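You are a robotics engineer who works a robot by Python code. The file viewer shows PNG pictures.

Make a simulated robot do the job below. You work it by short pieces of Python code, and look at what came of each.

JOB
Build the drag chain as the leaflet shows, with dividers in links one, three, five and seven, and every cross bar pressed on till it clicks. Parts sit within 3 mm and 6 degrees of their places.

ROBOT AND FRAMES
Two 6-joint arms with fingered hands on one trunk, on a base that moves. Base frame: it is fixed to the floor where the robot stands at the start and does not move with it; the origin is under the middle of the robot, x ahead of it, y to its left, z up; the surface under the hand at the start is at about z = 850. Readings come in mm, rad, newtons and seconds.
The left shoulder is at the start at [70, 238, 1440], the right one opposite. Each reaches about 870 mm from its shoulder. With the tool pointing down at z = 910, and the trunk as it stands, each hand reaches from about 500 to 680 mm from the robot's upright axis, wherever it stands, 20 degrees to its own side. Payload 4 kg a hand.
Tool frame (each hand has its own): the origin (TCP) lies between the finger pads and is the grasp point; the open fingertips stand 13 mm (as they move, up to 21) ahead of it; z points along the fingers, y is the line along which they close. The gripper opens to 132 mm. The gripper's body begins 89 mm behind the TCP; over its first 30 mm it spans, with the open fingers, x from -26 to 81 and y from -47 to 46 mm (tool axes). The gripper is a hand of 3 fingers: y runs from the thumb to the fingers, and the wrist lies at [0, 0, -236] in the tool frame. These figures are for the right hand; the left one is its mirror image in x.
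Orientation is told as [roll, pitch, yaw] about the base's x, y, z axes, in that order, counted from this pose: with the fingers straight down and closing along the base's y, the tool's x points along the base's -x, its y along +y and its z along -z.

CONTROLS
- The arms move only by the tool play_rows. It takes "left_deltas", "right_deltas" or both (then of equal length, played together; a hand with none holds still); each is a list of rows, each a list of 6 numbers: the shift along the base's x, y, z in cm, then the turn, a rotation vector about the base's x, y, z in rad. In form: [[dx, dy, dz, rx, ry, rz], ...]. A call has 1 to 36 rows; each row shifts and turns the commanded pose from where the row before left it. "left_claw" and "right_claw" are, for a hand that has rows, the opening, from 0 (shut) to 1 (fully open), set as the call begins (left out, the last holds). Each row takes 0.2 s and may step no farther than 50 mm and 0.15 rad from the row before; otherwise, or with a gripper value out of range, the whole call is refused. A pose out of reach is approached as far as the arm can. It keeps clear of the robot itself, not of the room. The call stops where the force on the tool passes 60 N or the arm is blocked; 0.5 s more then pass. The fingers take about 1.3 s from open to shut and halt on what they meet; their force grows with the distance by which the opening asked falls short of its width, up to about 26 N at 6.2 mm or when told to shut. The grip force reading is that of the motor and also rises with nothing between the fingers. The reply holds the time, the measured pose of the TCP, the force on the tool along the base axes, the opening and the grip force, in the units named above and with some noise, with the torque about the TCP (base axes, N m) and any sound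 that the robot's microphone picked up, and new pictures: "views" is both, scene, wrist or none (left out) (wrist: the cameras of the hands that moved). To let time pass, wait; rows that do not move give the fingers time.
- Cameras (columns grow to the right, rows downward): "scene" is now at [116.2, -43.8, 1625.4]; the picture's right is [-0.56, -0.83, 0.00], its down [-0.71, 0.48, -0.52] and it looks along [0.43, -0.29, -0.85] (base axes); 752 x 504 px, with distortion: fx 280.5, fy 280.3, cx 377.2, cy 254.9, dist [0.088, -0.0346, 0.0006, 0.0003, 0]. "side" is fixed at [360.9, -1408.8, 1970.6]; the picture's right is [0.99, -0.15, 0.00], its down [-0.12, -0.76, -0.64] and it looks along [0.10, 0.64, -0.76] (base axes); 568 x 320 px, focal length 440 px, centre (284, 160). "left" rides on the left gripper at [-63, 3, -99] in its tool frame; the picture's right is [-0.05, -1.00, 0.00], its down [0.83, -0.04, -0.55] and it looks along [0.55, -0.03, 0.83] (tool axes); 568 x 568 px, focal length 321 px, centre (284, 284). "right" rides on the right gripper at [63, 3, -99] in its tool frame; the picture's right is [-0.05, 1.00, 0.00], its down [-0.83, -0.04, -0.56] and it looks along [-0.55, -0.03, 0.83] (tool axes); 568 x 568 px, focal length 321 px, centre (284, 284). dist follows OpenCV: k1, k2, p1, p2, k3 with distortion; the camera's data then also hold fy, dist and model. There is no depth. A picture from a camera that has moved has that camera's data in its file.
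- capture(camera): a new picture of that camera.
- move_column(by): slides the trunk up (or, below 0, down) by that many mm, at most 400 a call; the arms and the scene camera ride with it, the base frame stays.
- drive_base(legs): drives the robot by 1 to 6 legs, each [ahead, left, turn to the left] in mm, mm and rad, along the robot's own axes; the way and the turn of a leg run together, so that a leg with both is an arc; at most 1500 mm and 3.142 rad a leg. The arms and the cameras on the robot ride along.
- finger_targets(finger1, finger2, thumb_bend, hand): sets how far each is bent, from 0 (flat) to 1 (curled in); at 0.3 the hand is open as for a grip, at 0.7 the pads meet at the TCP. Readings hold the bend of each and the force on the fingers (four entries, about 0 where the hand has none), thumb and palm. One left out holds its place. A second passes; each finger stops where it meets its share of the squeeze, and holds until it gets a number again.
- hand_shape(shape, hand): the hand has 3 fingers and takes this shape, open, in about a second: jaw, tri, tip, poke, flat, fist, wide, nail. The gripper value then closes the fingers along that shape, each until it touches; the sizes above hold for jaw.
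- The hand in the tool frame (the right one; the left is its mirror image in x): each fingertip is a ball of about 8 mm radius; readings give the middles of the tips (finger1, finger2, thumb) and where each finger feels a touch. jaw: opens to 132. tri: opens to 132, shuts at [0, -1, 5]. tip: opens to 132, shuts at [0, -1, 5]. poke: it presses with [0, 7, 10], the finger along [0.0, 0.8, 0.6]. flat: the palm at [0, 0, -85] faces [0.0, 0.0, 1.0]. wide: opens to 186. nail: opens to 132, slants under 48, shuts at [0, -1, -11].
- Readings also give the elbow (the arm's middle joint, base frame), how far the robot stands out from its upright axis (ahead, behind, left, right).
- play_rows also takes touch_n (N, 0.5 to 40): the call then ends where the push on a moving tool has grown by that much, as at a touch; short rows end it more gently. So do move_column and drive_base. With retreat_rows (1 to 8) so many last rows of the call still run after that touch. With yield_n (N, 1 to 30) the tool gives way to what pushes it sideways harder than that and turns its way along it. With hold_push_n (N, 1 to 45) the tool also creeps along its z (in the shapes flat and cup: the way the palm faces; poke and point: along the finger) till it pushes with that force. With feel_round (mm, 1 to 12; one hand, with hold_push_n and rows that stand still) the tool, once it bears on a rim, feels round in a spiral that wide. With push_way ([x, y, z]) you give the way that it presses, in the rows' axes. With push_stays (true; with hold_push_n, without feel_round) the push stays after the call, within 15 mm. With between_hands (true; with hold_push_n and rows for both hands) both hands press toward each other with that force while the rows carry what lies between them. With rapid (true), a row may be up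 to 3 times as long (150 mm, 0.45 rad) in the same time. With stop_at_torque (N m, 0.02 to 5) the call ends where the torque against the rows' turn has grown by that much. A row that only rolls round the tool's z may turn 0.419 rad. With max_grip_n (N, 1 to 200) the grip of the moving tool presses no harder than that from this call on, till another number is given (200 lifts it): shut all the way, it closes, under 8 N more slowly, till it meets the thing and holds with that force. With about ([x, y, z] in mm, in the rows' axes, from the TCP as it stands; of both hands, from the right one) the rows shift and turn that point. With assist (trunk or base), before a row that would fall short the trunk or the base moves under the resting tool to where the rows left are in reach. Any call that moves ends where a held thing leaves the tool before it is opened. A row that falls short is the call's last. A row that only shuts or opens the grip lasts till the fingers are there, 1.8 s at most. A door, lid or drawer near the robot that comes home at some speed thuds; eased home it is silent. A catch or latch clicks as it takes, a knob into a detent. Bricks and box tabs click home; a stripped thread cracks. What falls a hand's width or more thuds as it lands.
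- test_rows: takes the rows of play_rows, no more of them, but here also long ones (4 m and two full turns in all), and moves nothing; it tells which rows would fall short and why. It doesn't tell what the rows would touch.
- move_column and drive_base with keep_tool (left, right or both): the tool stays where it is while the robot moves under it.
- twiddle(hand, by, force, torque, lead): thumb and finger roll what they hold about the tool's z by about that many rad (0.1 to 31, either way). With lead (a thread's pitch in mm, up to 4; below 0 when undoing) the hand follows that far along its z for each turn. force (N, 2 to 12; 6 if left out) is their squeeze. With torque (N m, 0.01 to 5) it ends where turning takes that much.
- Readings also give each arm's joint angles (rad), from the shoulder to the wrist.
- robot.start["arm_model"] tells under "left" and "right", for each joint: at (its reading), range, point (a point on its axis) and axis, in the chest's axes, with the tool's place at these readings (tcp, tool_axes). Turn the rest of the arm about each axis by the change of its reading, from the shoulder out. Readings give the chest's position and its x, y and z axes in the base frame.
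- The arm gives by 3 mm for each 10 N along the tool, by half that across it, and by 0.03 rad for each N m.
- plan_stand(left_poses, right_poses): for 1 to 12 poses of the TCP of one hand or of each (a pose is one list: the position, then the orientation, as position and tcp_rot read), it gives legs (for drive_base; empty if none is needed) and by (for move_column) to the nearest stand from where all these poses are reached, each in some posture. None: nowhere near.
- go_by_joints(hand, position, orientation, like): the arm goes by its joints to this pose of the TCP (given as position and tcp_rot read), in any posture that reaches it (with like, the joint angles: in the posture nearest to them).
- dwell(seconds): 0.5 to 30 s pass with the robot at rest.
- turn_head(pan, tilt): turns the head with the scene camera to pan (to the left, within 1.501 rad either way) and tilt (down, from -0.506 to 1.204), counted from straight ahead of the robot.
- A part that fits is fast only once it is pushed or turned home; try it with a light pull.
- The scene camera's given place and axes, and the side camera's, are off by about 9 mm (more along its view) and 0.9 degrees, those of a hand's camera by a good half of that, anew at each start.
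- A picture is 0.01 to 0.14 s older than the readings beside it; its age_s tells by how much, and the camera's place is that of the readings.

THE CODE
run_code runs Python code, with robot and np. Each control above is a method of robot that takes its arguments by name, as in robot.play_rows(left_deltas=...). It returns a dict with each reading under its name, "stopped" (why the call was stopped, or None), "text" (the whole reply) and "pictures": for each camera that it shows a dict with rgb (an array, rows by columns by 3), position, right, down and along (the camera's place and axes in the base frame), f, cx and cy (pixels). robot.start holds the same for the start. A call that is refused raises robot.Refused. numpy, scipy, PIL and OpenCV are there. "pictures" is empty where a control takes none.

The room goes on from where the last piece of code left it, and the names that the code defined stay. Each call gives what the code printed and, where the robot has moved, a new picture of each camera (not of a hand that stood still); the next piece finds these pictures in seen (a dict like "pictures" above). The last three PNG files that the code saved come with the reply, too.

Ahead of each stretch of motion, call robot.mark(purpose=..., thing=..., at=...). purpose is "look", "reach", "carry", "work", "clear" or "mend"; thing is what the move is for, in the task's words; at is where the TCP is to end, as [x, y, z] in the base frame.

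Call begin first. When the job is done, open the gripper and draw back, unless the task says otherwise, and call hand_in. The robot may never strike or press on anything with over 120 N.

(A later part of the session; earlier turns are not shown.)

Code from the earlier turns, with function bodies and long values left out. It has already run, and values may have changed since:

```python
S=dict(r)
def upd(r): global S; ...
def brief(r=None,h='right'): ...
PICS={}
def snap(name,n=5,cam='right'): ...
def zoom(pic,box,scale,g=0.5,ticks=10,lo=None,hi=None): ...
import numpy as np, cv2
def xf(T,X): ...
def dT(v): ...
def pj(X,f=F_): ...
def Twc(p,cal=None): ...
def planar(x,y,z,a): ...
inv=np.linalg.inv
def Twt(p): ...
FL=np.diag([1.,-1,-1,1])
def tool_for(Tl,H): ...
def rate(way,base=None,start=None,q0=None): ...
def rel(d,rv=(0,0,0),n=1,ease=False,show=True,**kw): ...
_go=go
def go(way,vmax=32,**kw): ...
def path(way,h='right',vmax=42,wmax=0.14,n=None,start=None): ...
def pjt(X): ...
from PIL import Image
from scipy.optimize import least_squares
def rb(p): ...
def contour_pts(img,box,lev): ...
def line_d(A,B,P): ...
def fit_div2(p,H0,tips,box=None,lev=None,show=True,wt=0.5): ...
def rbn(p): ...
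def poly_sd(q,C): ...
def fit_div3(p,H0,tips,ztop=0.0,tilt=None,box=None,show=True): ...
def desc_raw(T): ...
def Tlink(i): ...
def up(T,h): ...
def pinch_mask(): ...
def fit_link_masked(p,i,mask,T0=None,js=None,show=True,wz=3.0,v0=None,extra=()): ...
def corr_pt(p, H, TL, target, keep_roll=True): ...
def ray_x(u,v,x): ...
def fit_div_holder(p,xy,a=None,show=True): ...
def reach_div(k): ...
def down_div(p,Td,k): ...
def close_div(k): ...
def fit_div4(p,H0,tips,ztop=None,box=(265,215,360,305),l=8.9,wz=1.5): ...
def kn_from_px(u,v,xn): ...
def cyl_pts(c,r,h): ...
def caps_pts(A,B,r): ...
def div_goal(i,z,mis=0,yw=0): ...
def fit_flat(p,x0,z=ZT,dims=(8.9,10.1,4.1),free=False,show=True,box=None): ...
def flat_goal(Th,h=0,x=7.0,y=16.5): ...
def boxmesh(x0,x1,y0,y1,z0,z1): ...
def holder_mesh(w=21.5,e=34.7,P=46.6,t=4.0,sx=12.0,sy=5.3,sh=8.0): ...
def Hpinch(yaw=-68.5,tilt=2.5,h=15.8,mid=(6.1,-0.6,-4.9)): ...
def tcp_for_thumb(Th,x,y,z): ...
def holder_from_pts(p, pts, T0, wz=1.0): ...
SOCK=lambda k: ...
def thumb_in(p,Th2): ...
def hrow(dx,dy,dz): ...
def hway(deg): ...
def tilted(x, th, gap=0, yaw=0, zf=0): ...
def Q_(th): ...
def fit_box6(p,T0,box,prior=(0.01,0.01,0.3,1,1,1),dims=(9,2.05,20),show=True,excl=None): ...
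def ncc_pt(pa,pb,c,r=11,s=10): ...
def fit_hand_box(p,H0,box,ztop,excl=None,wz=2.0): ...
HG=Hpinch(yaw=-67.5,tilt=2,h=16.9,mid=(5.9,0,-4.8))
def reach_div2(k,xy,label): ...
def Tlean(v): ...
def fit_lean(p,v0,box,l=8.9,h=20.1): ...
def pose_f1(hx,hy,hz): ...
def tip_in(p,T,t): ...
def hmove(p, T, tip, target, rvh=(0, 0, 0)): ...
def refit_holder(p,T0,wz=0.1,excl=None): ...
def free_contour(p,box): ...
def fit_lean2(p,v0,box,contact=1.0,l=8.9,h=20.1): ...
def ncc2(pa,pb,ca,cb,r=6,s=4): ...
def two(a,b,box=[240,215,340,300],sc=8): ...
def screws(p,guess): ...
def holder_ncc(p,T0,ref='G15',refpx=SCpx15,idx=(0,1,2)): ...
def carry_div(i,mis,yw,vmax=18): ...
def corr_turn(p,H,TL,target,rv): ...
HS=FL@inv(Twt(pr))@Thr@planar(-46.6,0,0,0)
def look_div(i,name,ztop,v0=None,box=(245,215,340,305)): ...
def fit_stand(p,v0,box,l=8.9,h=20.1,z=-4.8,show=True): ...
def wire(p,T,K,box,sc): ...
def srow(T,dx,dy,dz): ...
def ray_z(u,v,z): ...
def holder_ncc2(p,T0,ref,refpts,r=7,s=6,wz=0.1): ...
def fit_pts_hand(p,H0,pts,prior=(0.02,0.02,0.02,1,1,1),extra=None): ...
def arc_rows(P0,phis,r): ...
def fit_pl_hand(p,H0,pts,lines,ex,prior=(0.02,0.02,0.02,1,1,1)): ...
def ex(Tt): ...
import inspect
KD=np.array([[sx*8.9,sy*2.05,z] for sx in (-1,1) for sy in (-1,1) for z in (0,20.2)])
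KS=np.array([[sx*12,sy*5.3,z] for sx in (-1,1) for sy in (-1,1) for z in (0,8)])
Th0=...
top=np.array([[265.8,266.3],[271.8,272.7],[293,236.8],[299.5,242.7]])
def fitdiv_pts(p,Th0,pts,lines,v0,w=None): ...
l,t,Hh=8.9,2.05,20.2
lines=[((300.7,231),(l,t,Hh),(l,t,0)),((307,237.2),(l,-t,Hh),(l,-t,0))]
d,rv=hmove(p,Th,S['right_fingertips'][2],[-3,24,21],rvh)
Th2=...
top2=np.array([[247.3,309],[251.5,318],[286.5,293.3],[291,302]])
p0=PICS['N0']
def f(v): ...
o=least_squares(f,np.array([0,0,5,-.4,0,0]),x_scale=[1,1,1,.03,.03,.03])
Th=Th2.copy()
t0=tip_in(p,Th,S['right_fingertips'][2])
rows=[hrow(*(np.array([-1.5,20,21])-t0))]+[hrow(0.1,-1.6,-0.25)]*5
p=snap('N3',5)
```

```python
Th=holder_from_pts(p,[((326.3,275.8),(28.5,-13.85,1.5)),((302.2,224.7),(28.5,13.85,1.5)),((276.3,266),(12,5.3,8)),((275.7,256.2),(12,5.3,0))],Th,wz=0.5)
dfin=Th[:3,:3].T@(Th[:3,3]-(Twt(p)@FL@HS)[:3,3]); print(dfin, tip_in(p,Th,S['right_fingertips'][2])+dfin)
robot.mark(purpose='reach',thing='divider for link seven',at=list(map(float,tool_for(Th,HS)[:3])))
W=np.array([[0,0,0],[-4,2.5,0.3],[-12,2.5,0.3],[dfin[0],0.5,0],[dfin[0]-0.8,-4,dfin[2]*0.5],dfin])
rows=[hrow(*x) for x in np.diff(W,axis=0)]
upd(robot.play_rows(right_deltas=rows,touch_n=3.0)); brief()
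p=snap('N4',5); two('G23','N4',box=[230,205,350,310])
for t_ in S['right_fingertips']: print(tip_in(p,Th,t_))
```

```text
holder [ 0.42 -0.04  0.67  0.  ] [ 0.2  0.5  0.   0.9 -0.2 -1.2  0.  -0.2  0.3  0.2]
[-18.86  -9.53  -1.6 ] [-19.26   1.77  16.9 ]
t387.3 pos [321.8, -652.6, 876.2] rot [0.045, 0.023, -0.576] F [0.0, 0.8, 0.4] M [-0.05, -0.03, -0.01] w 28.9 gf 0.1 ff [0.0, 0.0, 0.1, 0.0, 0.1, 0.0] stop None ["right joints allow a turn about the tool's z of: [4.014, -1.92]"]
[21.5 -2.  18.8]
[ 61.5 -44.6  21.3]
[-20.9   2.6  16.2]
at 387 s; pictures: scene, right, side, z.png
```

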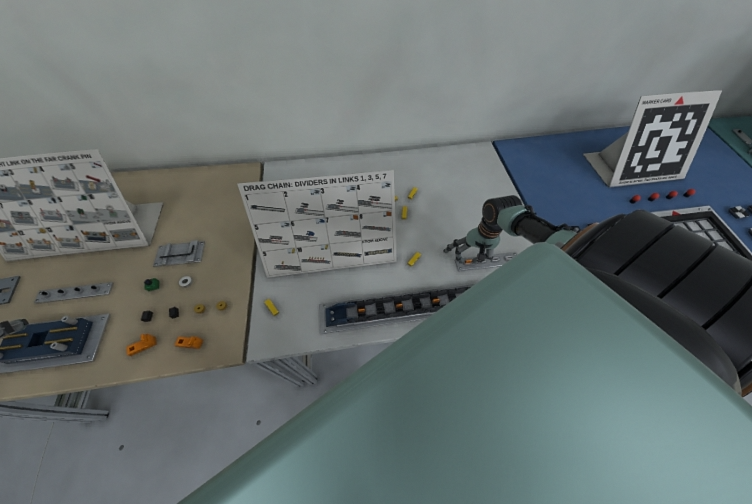

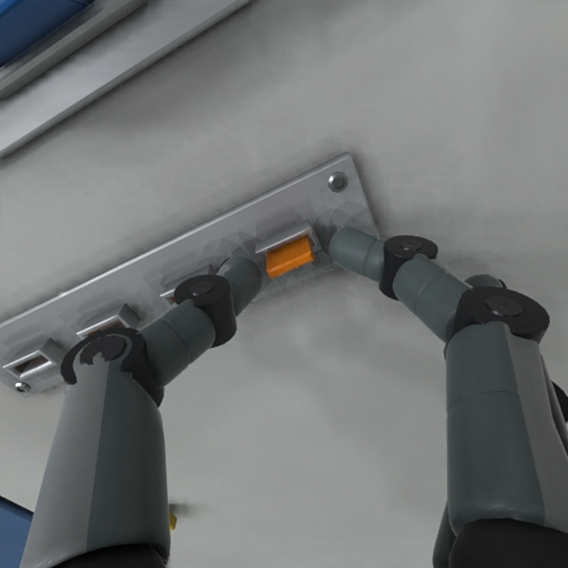

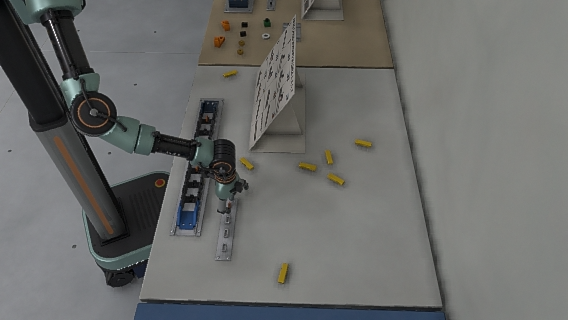

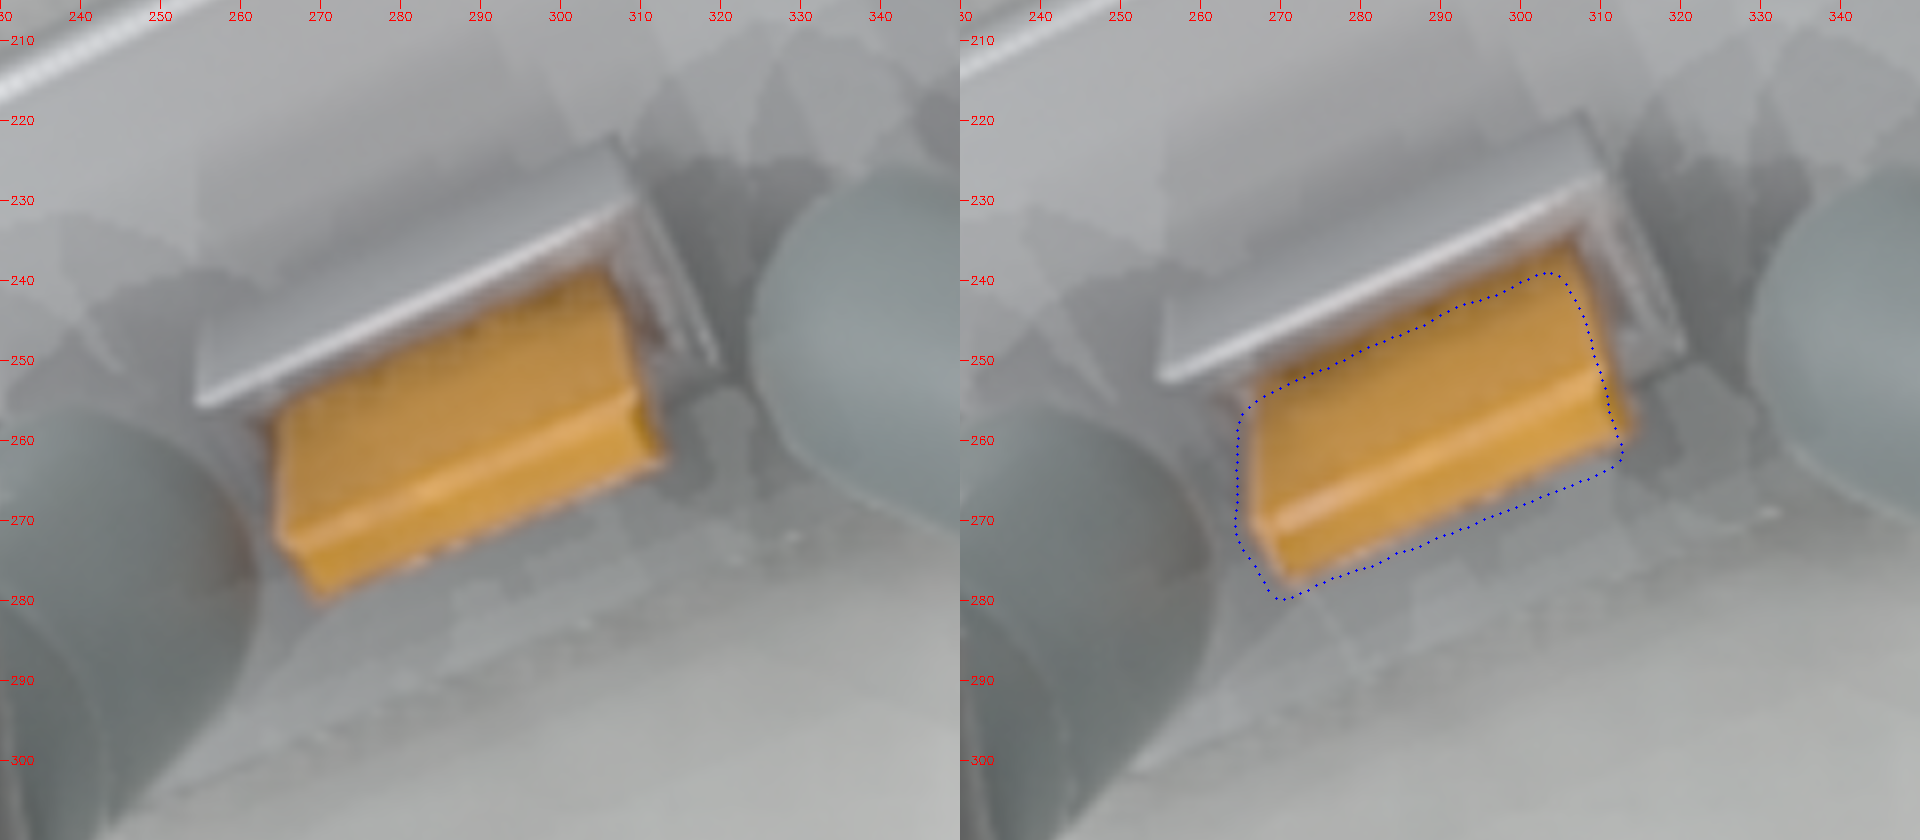

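```python
upd(robot.play_rows(right_deltas=[hrow(0.7,1.1,0)],touch_n=3.0)); brief()
p=snap('N5',5); two('G23','N5',box=[230,205,350,310])
```

```text
t387.8 pos [320.0, -652.8, 877.2] rot [0.045, 0.023, -0.576] F [-0.3, 0.3, 0.4] M [0.0, -0.02, 0.02] w 28.9 gf 0.1 ff [0.0, 0.1, 0.1, 0.0, 0.1, 0.0] stop None ["right joints allow a turn about the tool's z of: [4.014, -1.92]"]
at 388 s; pictures: scene, side, z.png
```

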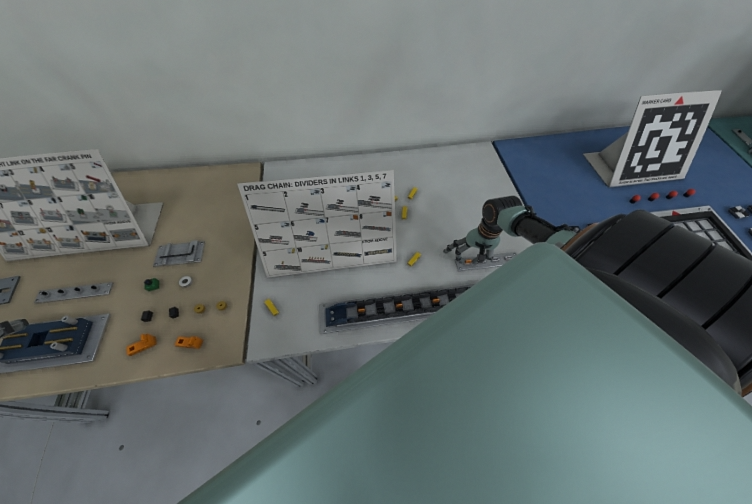

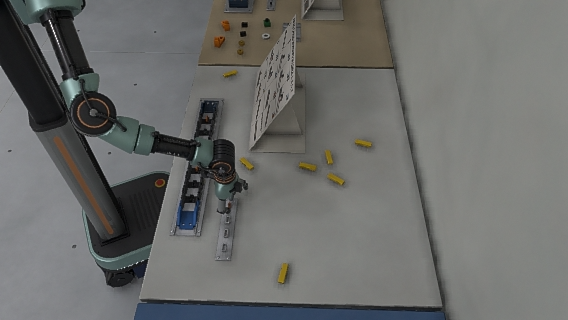

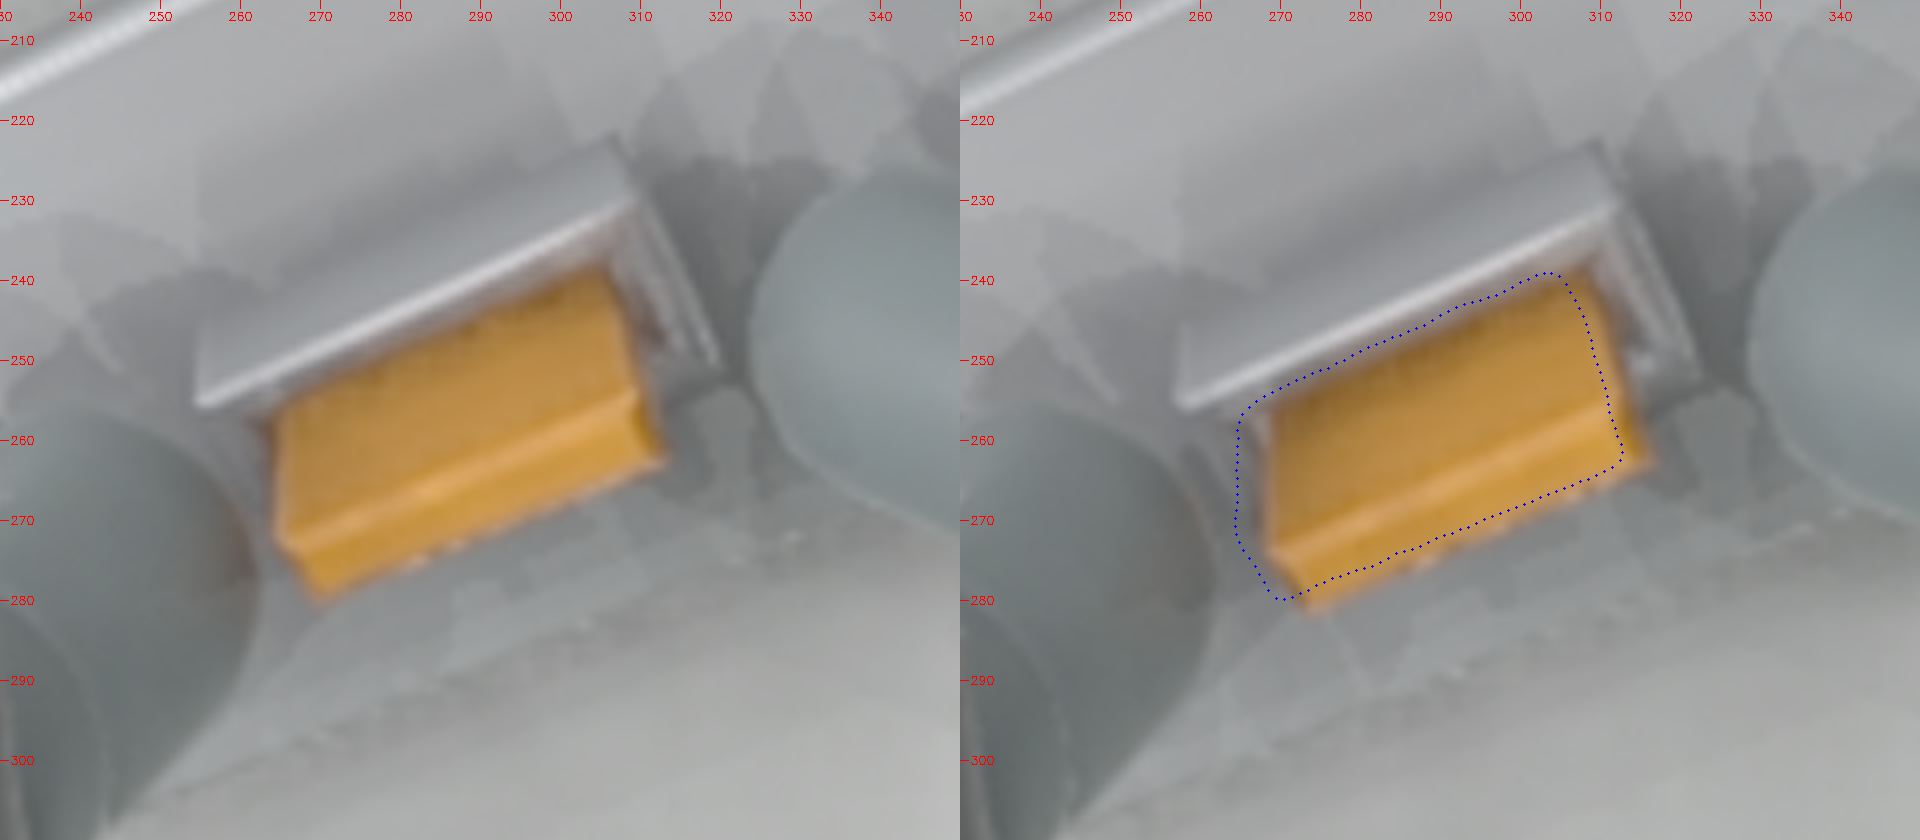

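```python
def div_in_socket(q,Tguess,box=[250,215,335,305]):
    # upright divider, fully down: fit x,y,yaw from the top face's outline (the part above the socket)
    d=rb(q); sub_=d[box[1]:box[3],box[0]:box[2]]; lev=(np.percentile(sub_,92)+np.percentile(sub_,20))/2
    C=contour_pts(d,box,lev)[::3]; T0=inv(Twc(q))@Tguess
    K=np.array([[sx*8.9,sy*2.05,z] for sx in (-1,1) for sy in (-1,1) for z in (5,20.2)])
    tg=np.roll(C,-3,0)-np.roll(C,3,0); n=np.c_[tg[:,1],-tg[:,0]]; n/=np.linalg.norm(n,axis=1)[:,None]; n*=np.sign(((C-C.mean(0))*n).sum(1).mean())
    keep=(n@np.array([-0.39,-0.92]))<0.6
    o=least_squares(lambda v: np.r_[poly_sd(pj(xf(T0@planar(v[0],v[1],0,v[2]),K)),C[keep])+0.15],np.zeros(3),loss='soft_l1',f_scale=0.5)
    return Tguess@planar(o.x[0],o.x[1],0,o.x[2])
TT=np.array([[11.8,14.8,7.1],[-0.3,-14.2,5.3]])
for k in ['G23','N4','N5']:
    q=PICS[k]; T=div_in_socket(q,Twt(q)@FL@HS); print(k,xf(inv(T)@Twt(q),TT).round(2).tolist())
_=fit_div4(PICS['G25'],HG,PICS['G25']['S']['right_fingertips'],ztop=-1.0,box=(245,215,340,305))
```

```text
G23 [[16.31, 1.19, 16.61], [-15.15, 0.11, 16.86]]
N4 [[15.42, -0.36, 16.61], [-16.06, -0.06, 16.86]]
N5 [[15.34, 1.53, 16.61], [-16.14, 1.65, 16.86]]
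held [  5.32  -0.21 -21.15  -1.19   5.25 -67.07] n 200 med 0.11 tips [[14.6, -0.0, 15.5], [-16.8, 0.1, 14.4]] top [ 6.4 -1.7 -1. ]
at 388 s; pictures: none, as the robot has not moved
```

```python
upd(robot.play_rows(right_deltas=[hrow(0.3,-1.35,0)],touch_n=3.0)); brief()
p=snap('N6',5); two('G23','N6',box=[230,205,350,310])
T=div_in_socket(p,Twt(p)@FL@HS); print(xf(inv(T)@Twt(p),TT).round(2).tolist())
```

```text
t388.3 pos [320.6, -653.1, 878.0] rot [0.045, 0.023, -0.576] F [0.2, -0.7, -0.1] M [-0.02, 0.0, 0.0] w 28.9 gf 0.0 ff [0.0, 0.1, 0.0, 0.0, 0.0, 0.1] stop None ["right joints allow a turn about the tool's z of: [4.014, -1.92]"]
[[15.22, 0.49, 16.61], [-16.25, 0.43, 16.86]]
at 388 s; pictures: scene, side, z.png
```

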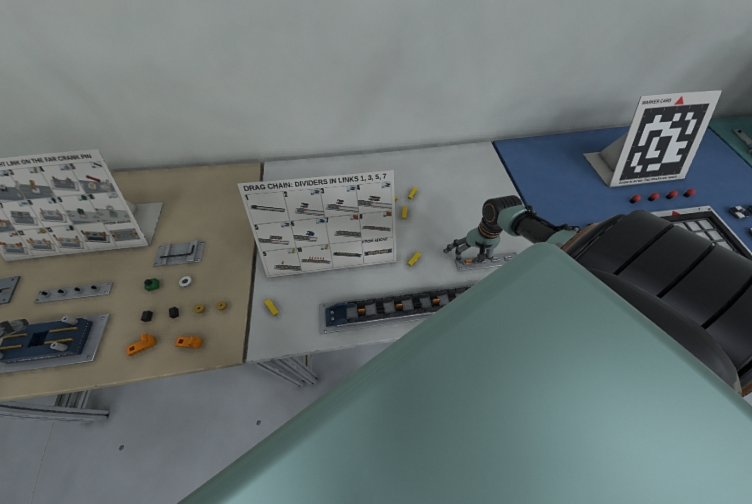

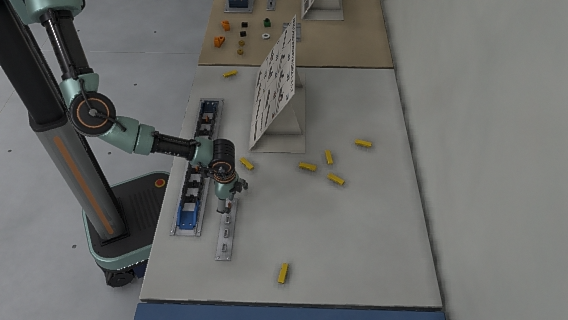

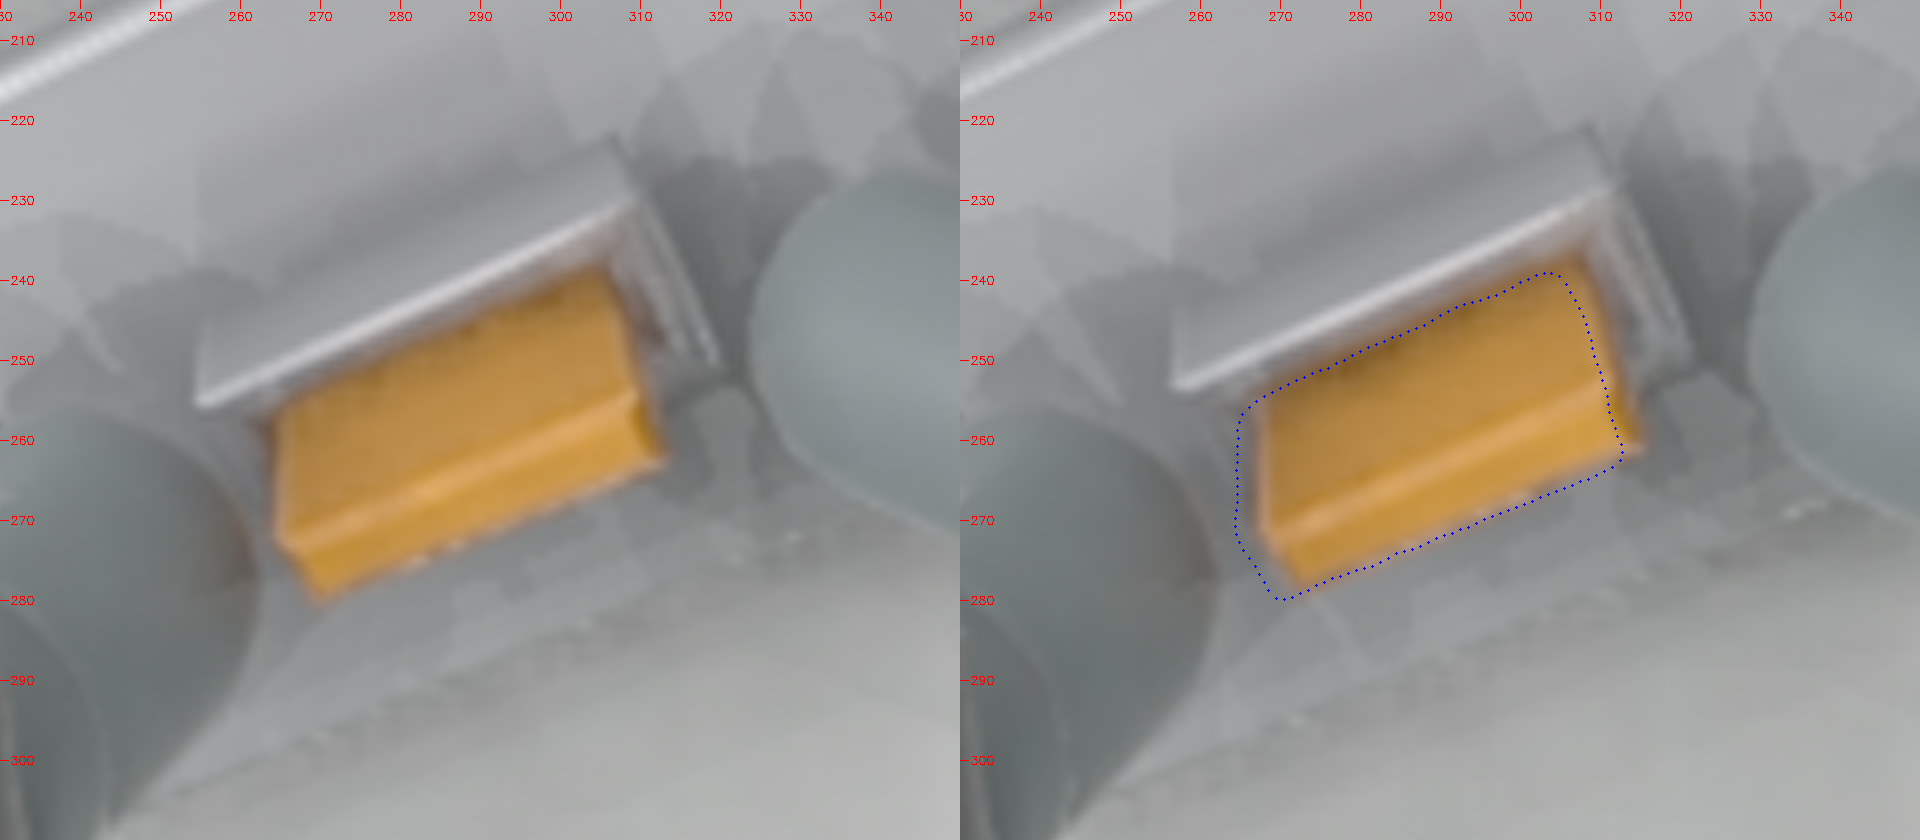

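```python
for _ in range(2):
    upd(robot.finger_targets(finger1=0.70,thumb_bend=0.678,hand='right')); brief(); print(S['right_bend'],S['right_fingertips'])
p=snap('N7',5); two('G24','N7',box=[230,205,350,310])
```

```text
t389.5 pos [320.6, -652.7, 877.9] rot [0.045, 0.023, -0.576] F [0.5, 0.2, 0.5] M [-0.02, 0.01, 0.02] w 17.7 gf 1.5 ff [1.8, 0.0, 0.1, 0.0, 1.7, 0.0] stop None []
[0.64, 0.28, 0.67] [[12.3, 16.1, 7.7], [-12.3, 75.8, 4.0], [-0.4, -13.5, 4.6]]
t390.4 pos [320.6, -652.7, 877.8] rot [0.045, 0.023, -0.576] F [0.0, 0.3, -0.5] M [-0.01, 0.0, -0.02] w 16.3 gf 3.1 ff [3.7, 0.1, 0.1, 0.0, 3.3, 0.0] stop None []
[0.66, 0.28, 0.67] [[12.1, 14.2, 7.1], [-12.3, 75.8, 4.0], [0.4, -15.1, 3.5]]
at 390 s; pictures: scene, right, side, z.png
```

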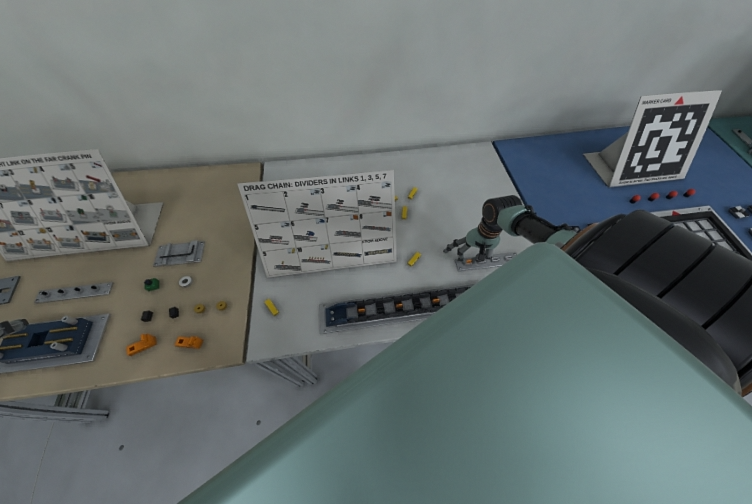

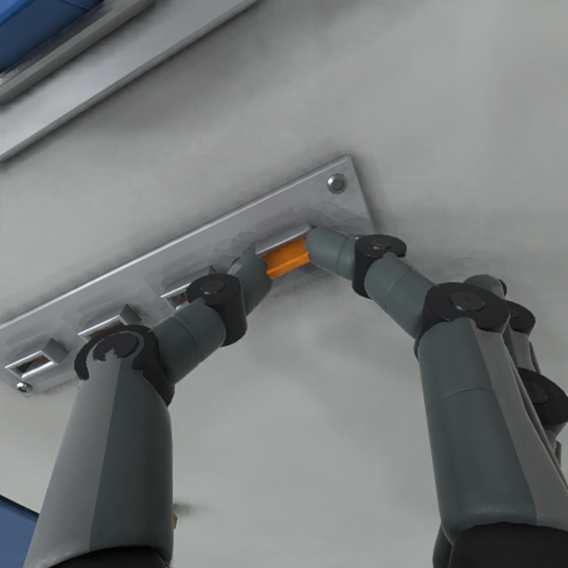

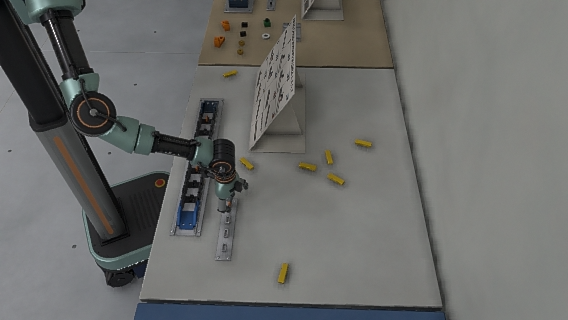

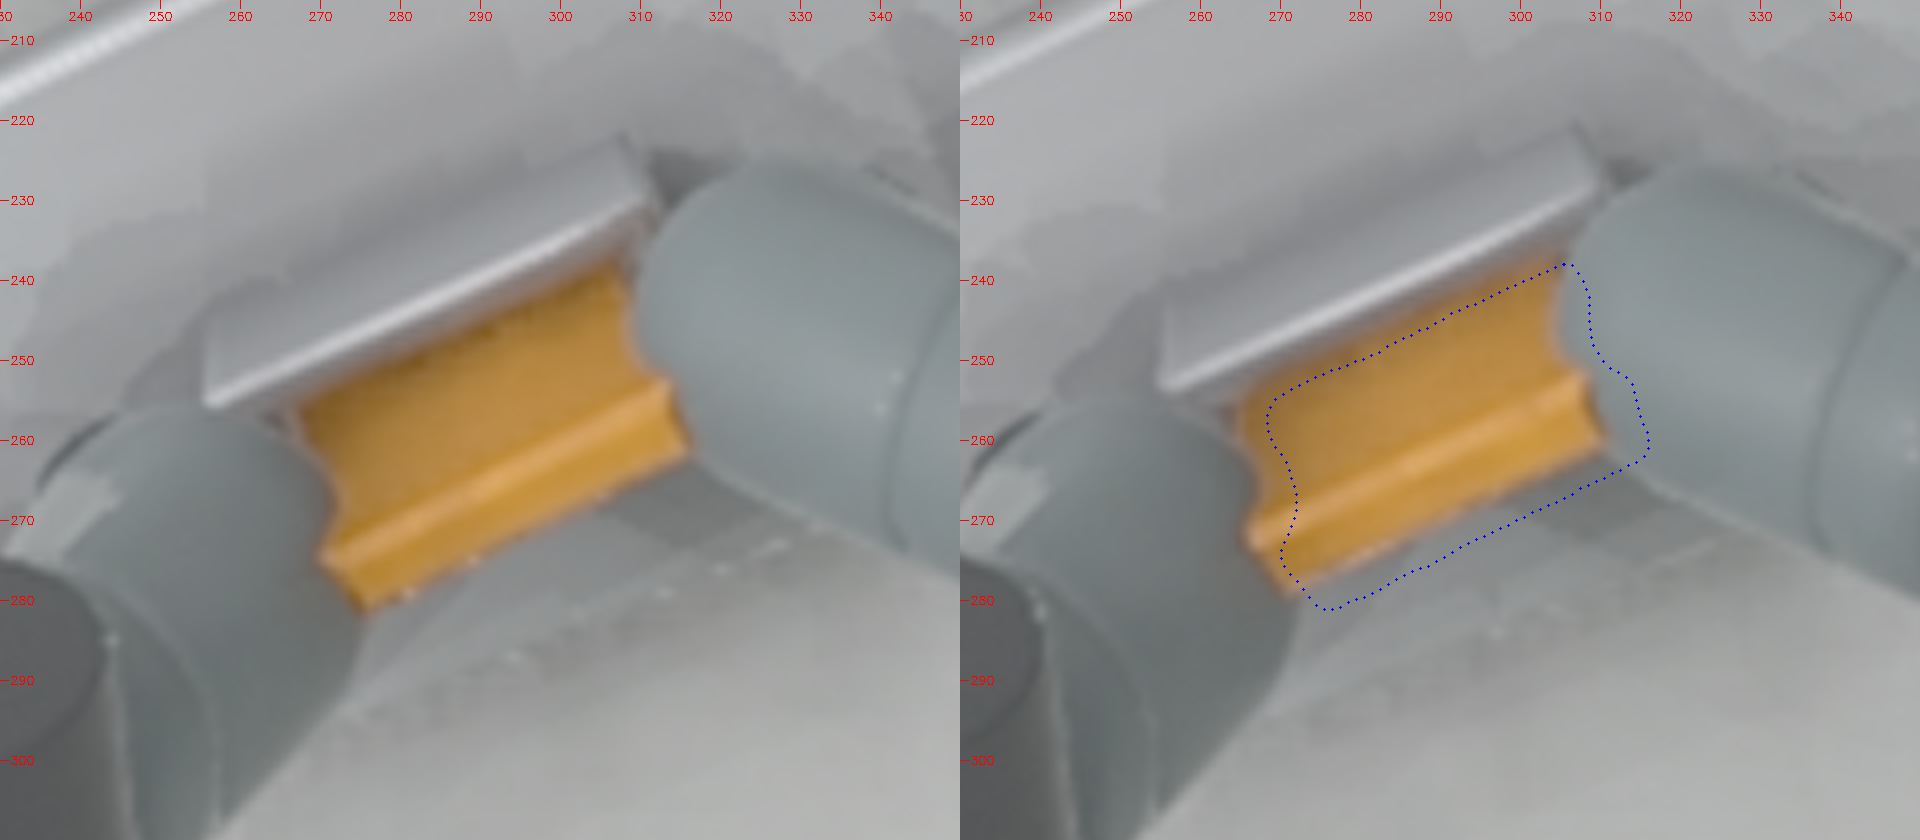

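```python
G7=planar(0,0,0,0)
gl=tool_for(Tlink(7)@planar(-3.6,-0.3,0,0)@inv(Tlink(7))@div_goal(7,3,1.5,0),HG)
robot.mark(purpose='carry',thing='divider for link seven',at=list(map(float,gl[:3])))
rel([0,0,20],n=5,ease=True)
p=snap('N8',6)
Hd,im=fit_div4(p,HG,S['right_fingertips'],ztop=-1.0,box=(245,215,340,305))
two('G25','N8',box=[230,205,350,310]); Image.fromarray(im.astype(np.uint8)).save('y.png')
```

```text
t391.7 pos [321.3, -651.1, 898.3] rot [0.045, 0.023, -0.576] F [0.7, -0.4, -0.4] M [0.02, 0.02, 0.01] w 16.3 gf 3.7 ff [3.6, 0.0, 0.1, 0.0, 3.6, 0.0] stop None ["right joints allow a turn about the tool's z of: [4.014, -1.92]"]
held [  5.46   1.15 -20.94  -2.15   7.97 -67.62] n 198 med 0.1 tips [[14.6, -0.3, 16.0], [-16.1, 0.3, 14.4]] top [ 7.2 -1.1 -1. ]
at 392 s; pictures: scene, right, side, z.png, y.png
```

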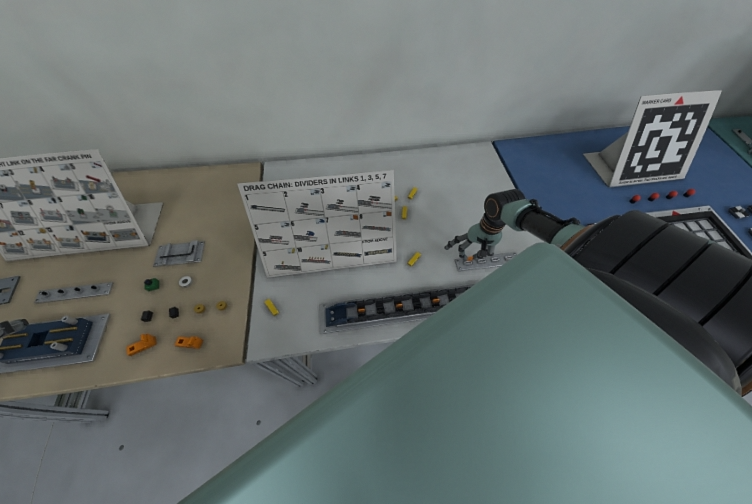

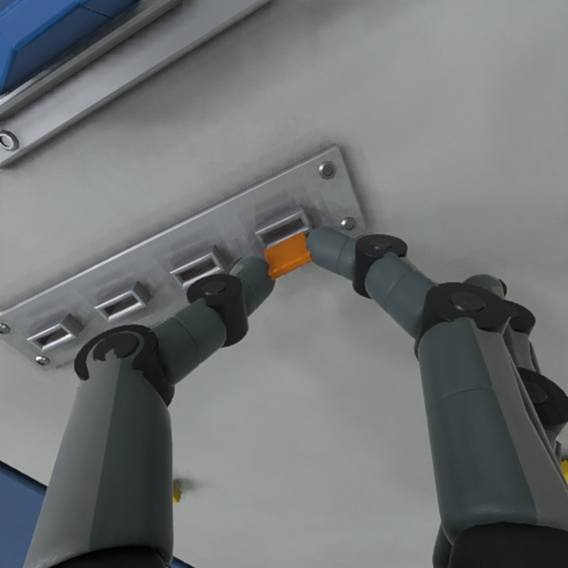

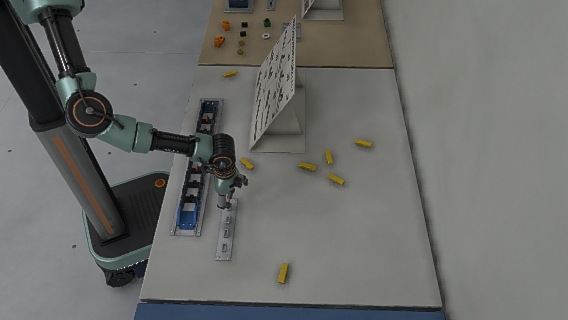

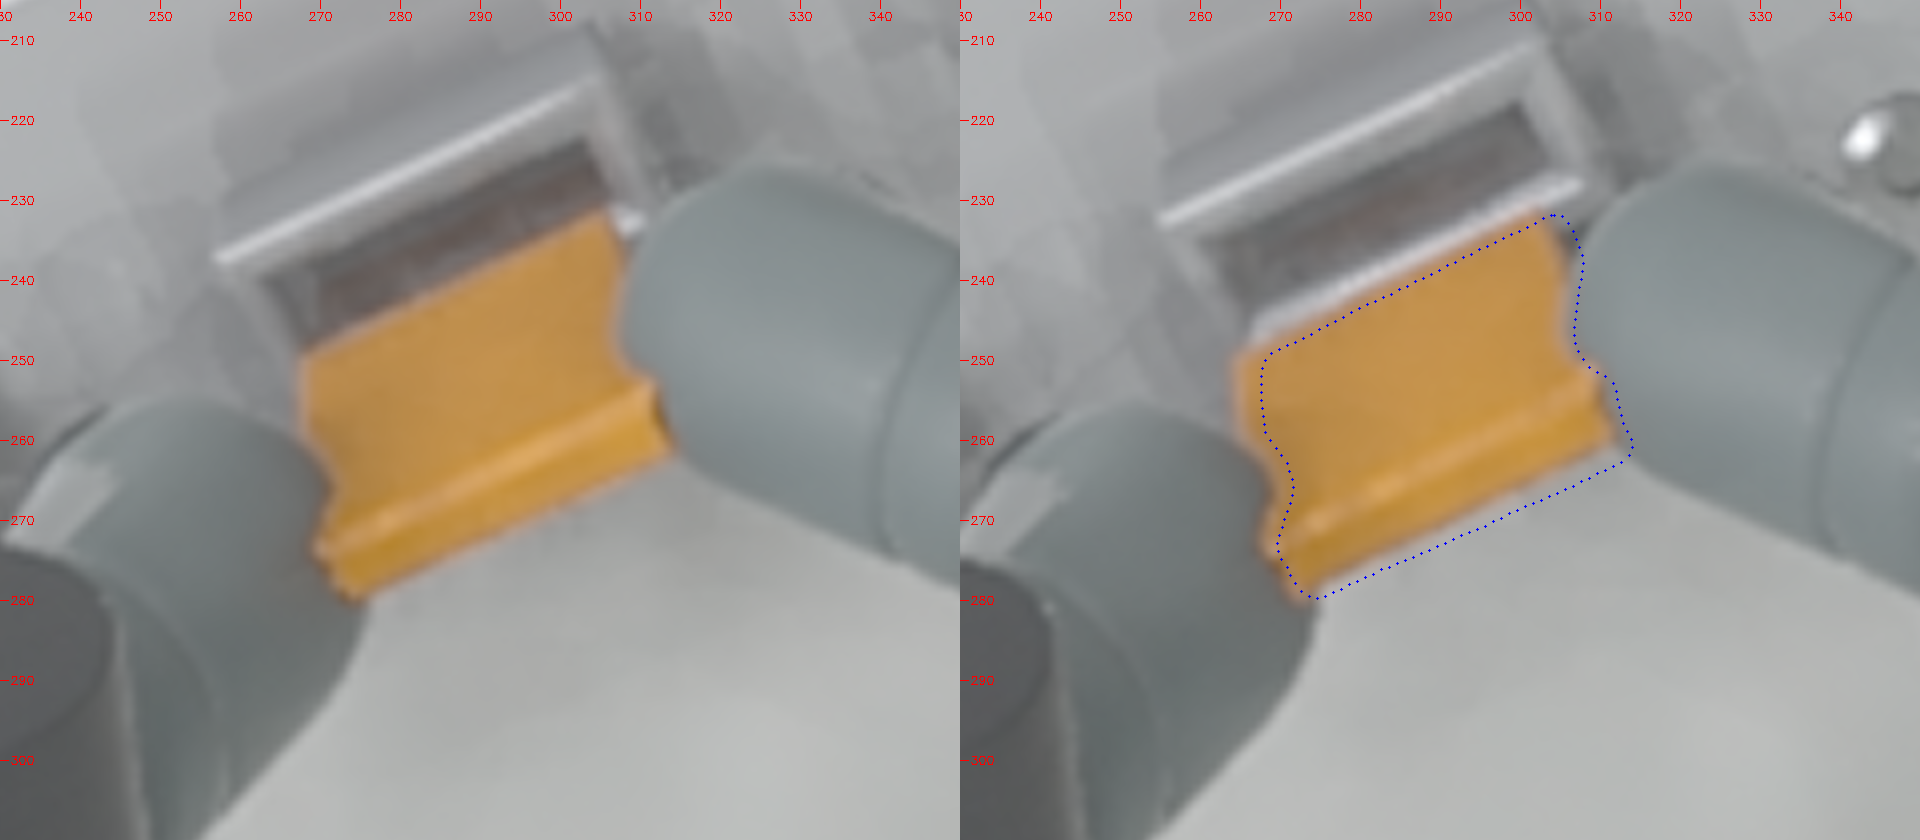

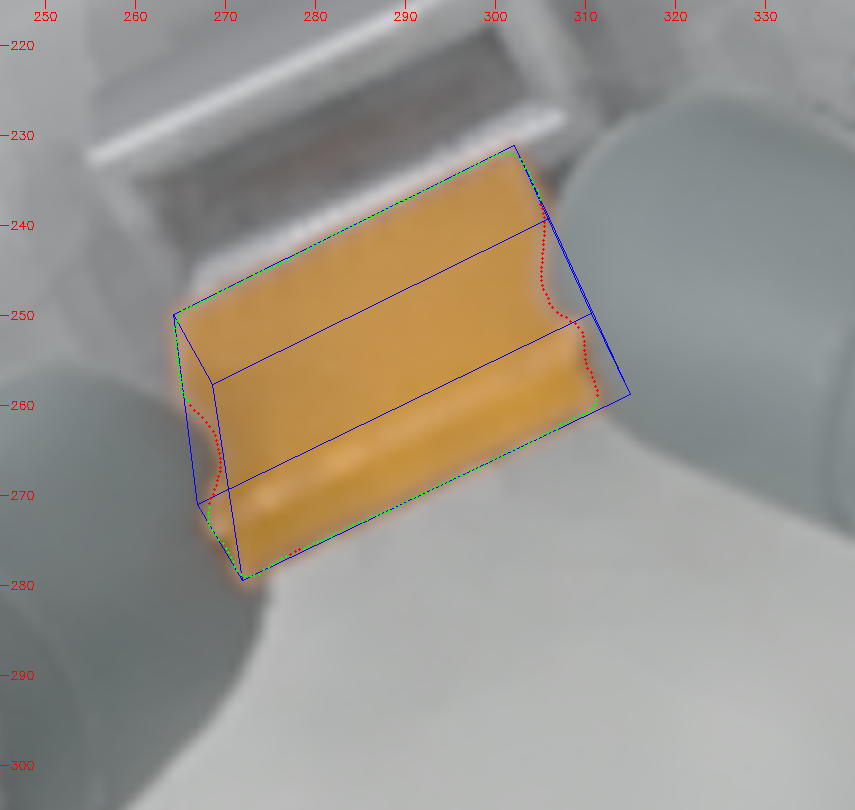

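```python
Hd=Hd.copy()
g=tool_for(Tlink(7)@planar(-3.6,-0.3,0,0)@inv(Tlink(7))@div_goal(7,3,3.5,0),Hd); print(g.round(3))
gh=g+[0,0,24,0,0,0]
p0=np.r_[S['right_position'],S['right_tcp_rot']]; dv=gh[:2]-p0[:2]; dv/=np.linalg.norm(dv)
way=[np.r_[p0[:2]+dv*30,914,p0[3:]*0.8+gh[3:]*0.2],np.r_[gh[:2]-dv*22,914,gh[3:]],gh]
print(rate(way)); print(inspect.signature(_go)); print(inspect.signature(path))
rows,Q=path(way,vmax=7.5); print(len(rows)); print(np.linalg.norm(np.array(rows)[:,:3],axis=1).round(2))
```

```text
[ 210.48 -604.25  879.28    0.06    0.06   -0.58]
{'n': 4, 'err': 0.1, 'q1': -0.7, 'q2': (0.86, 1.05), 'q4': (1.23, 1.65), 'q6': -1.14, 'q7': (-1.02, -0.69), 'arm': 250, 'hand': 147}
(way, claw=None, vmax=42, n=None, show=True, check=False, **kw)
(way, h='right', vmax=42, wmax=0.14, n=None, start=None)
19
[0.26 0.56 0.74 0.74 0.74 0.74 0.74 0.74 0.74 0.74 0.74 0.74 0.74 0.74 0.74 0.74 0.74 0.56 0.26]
at 392 s; pictures: none, as the robot has not moved
```

```python
go(way,vmax=7.5,check=True)
p,H,TL=look_div(7,'N9',-1.0,v0=[-3.6,-0.3,0,0,0,0])
```

```text
t394.6 pos [260.2, -625.1, 912.2] rot [0.052, 0.052, -0.575] F [-0.4, -0.2, 0.0] M [0.0, 0.05, -0.04] w 11.4 gf 0.1 ff [0.0, 0.0, 0.1, 0.0, 0.1, 0.0] stop stopped in row 13 (right hand): the held thing left the tool; the commanded pose is now the measured one ["right joints allow a turn about the tool's z of: [3.665, -2.094]", 'stopped in row 13 (right hand): the held thing left the tool; the commanded pose is now the measured one']
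Traceback (most recent call last):
  File "code264", line 1, in <module>
    go(way,vmax=7.5,check=True)
    ~~^^^^^^^^^^^^^^^^^^^^^^^^^
  File "code57", line 10, in go
    if r['stopped'] and not kw.get('touch_n'): raise RuntimeError(r['stopped'])
                                               ^^^^^^^^^^^^^^^^^^^^^^^^^^^^^^^^
RuntimeError: stopped in row 13 (right hand): the held thing left the tool; the commanded pose is now the measured one
at 395 s; pictures: scene, right, side
```

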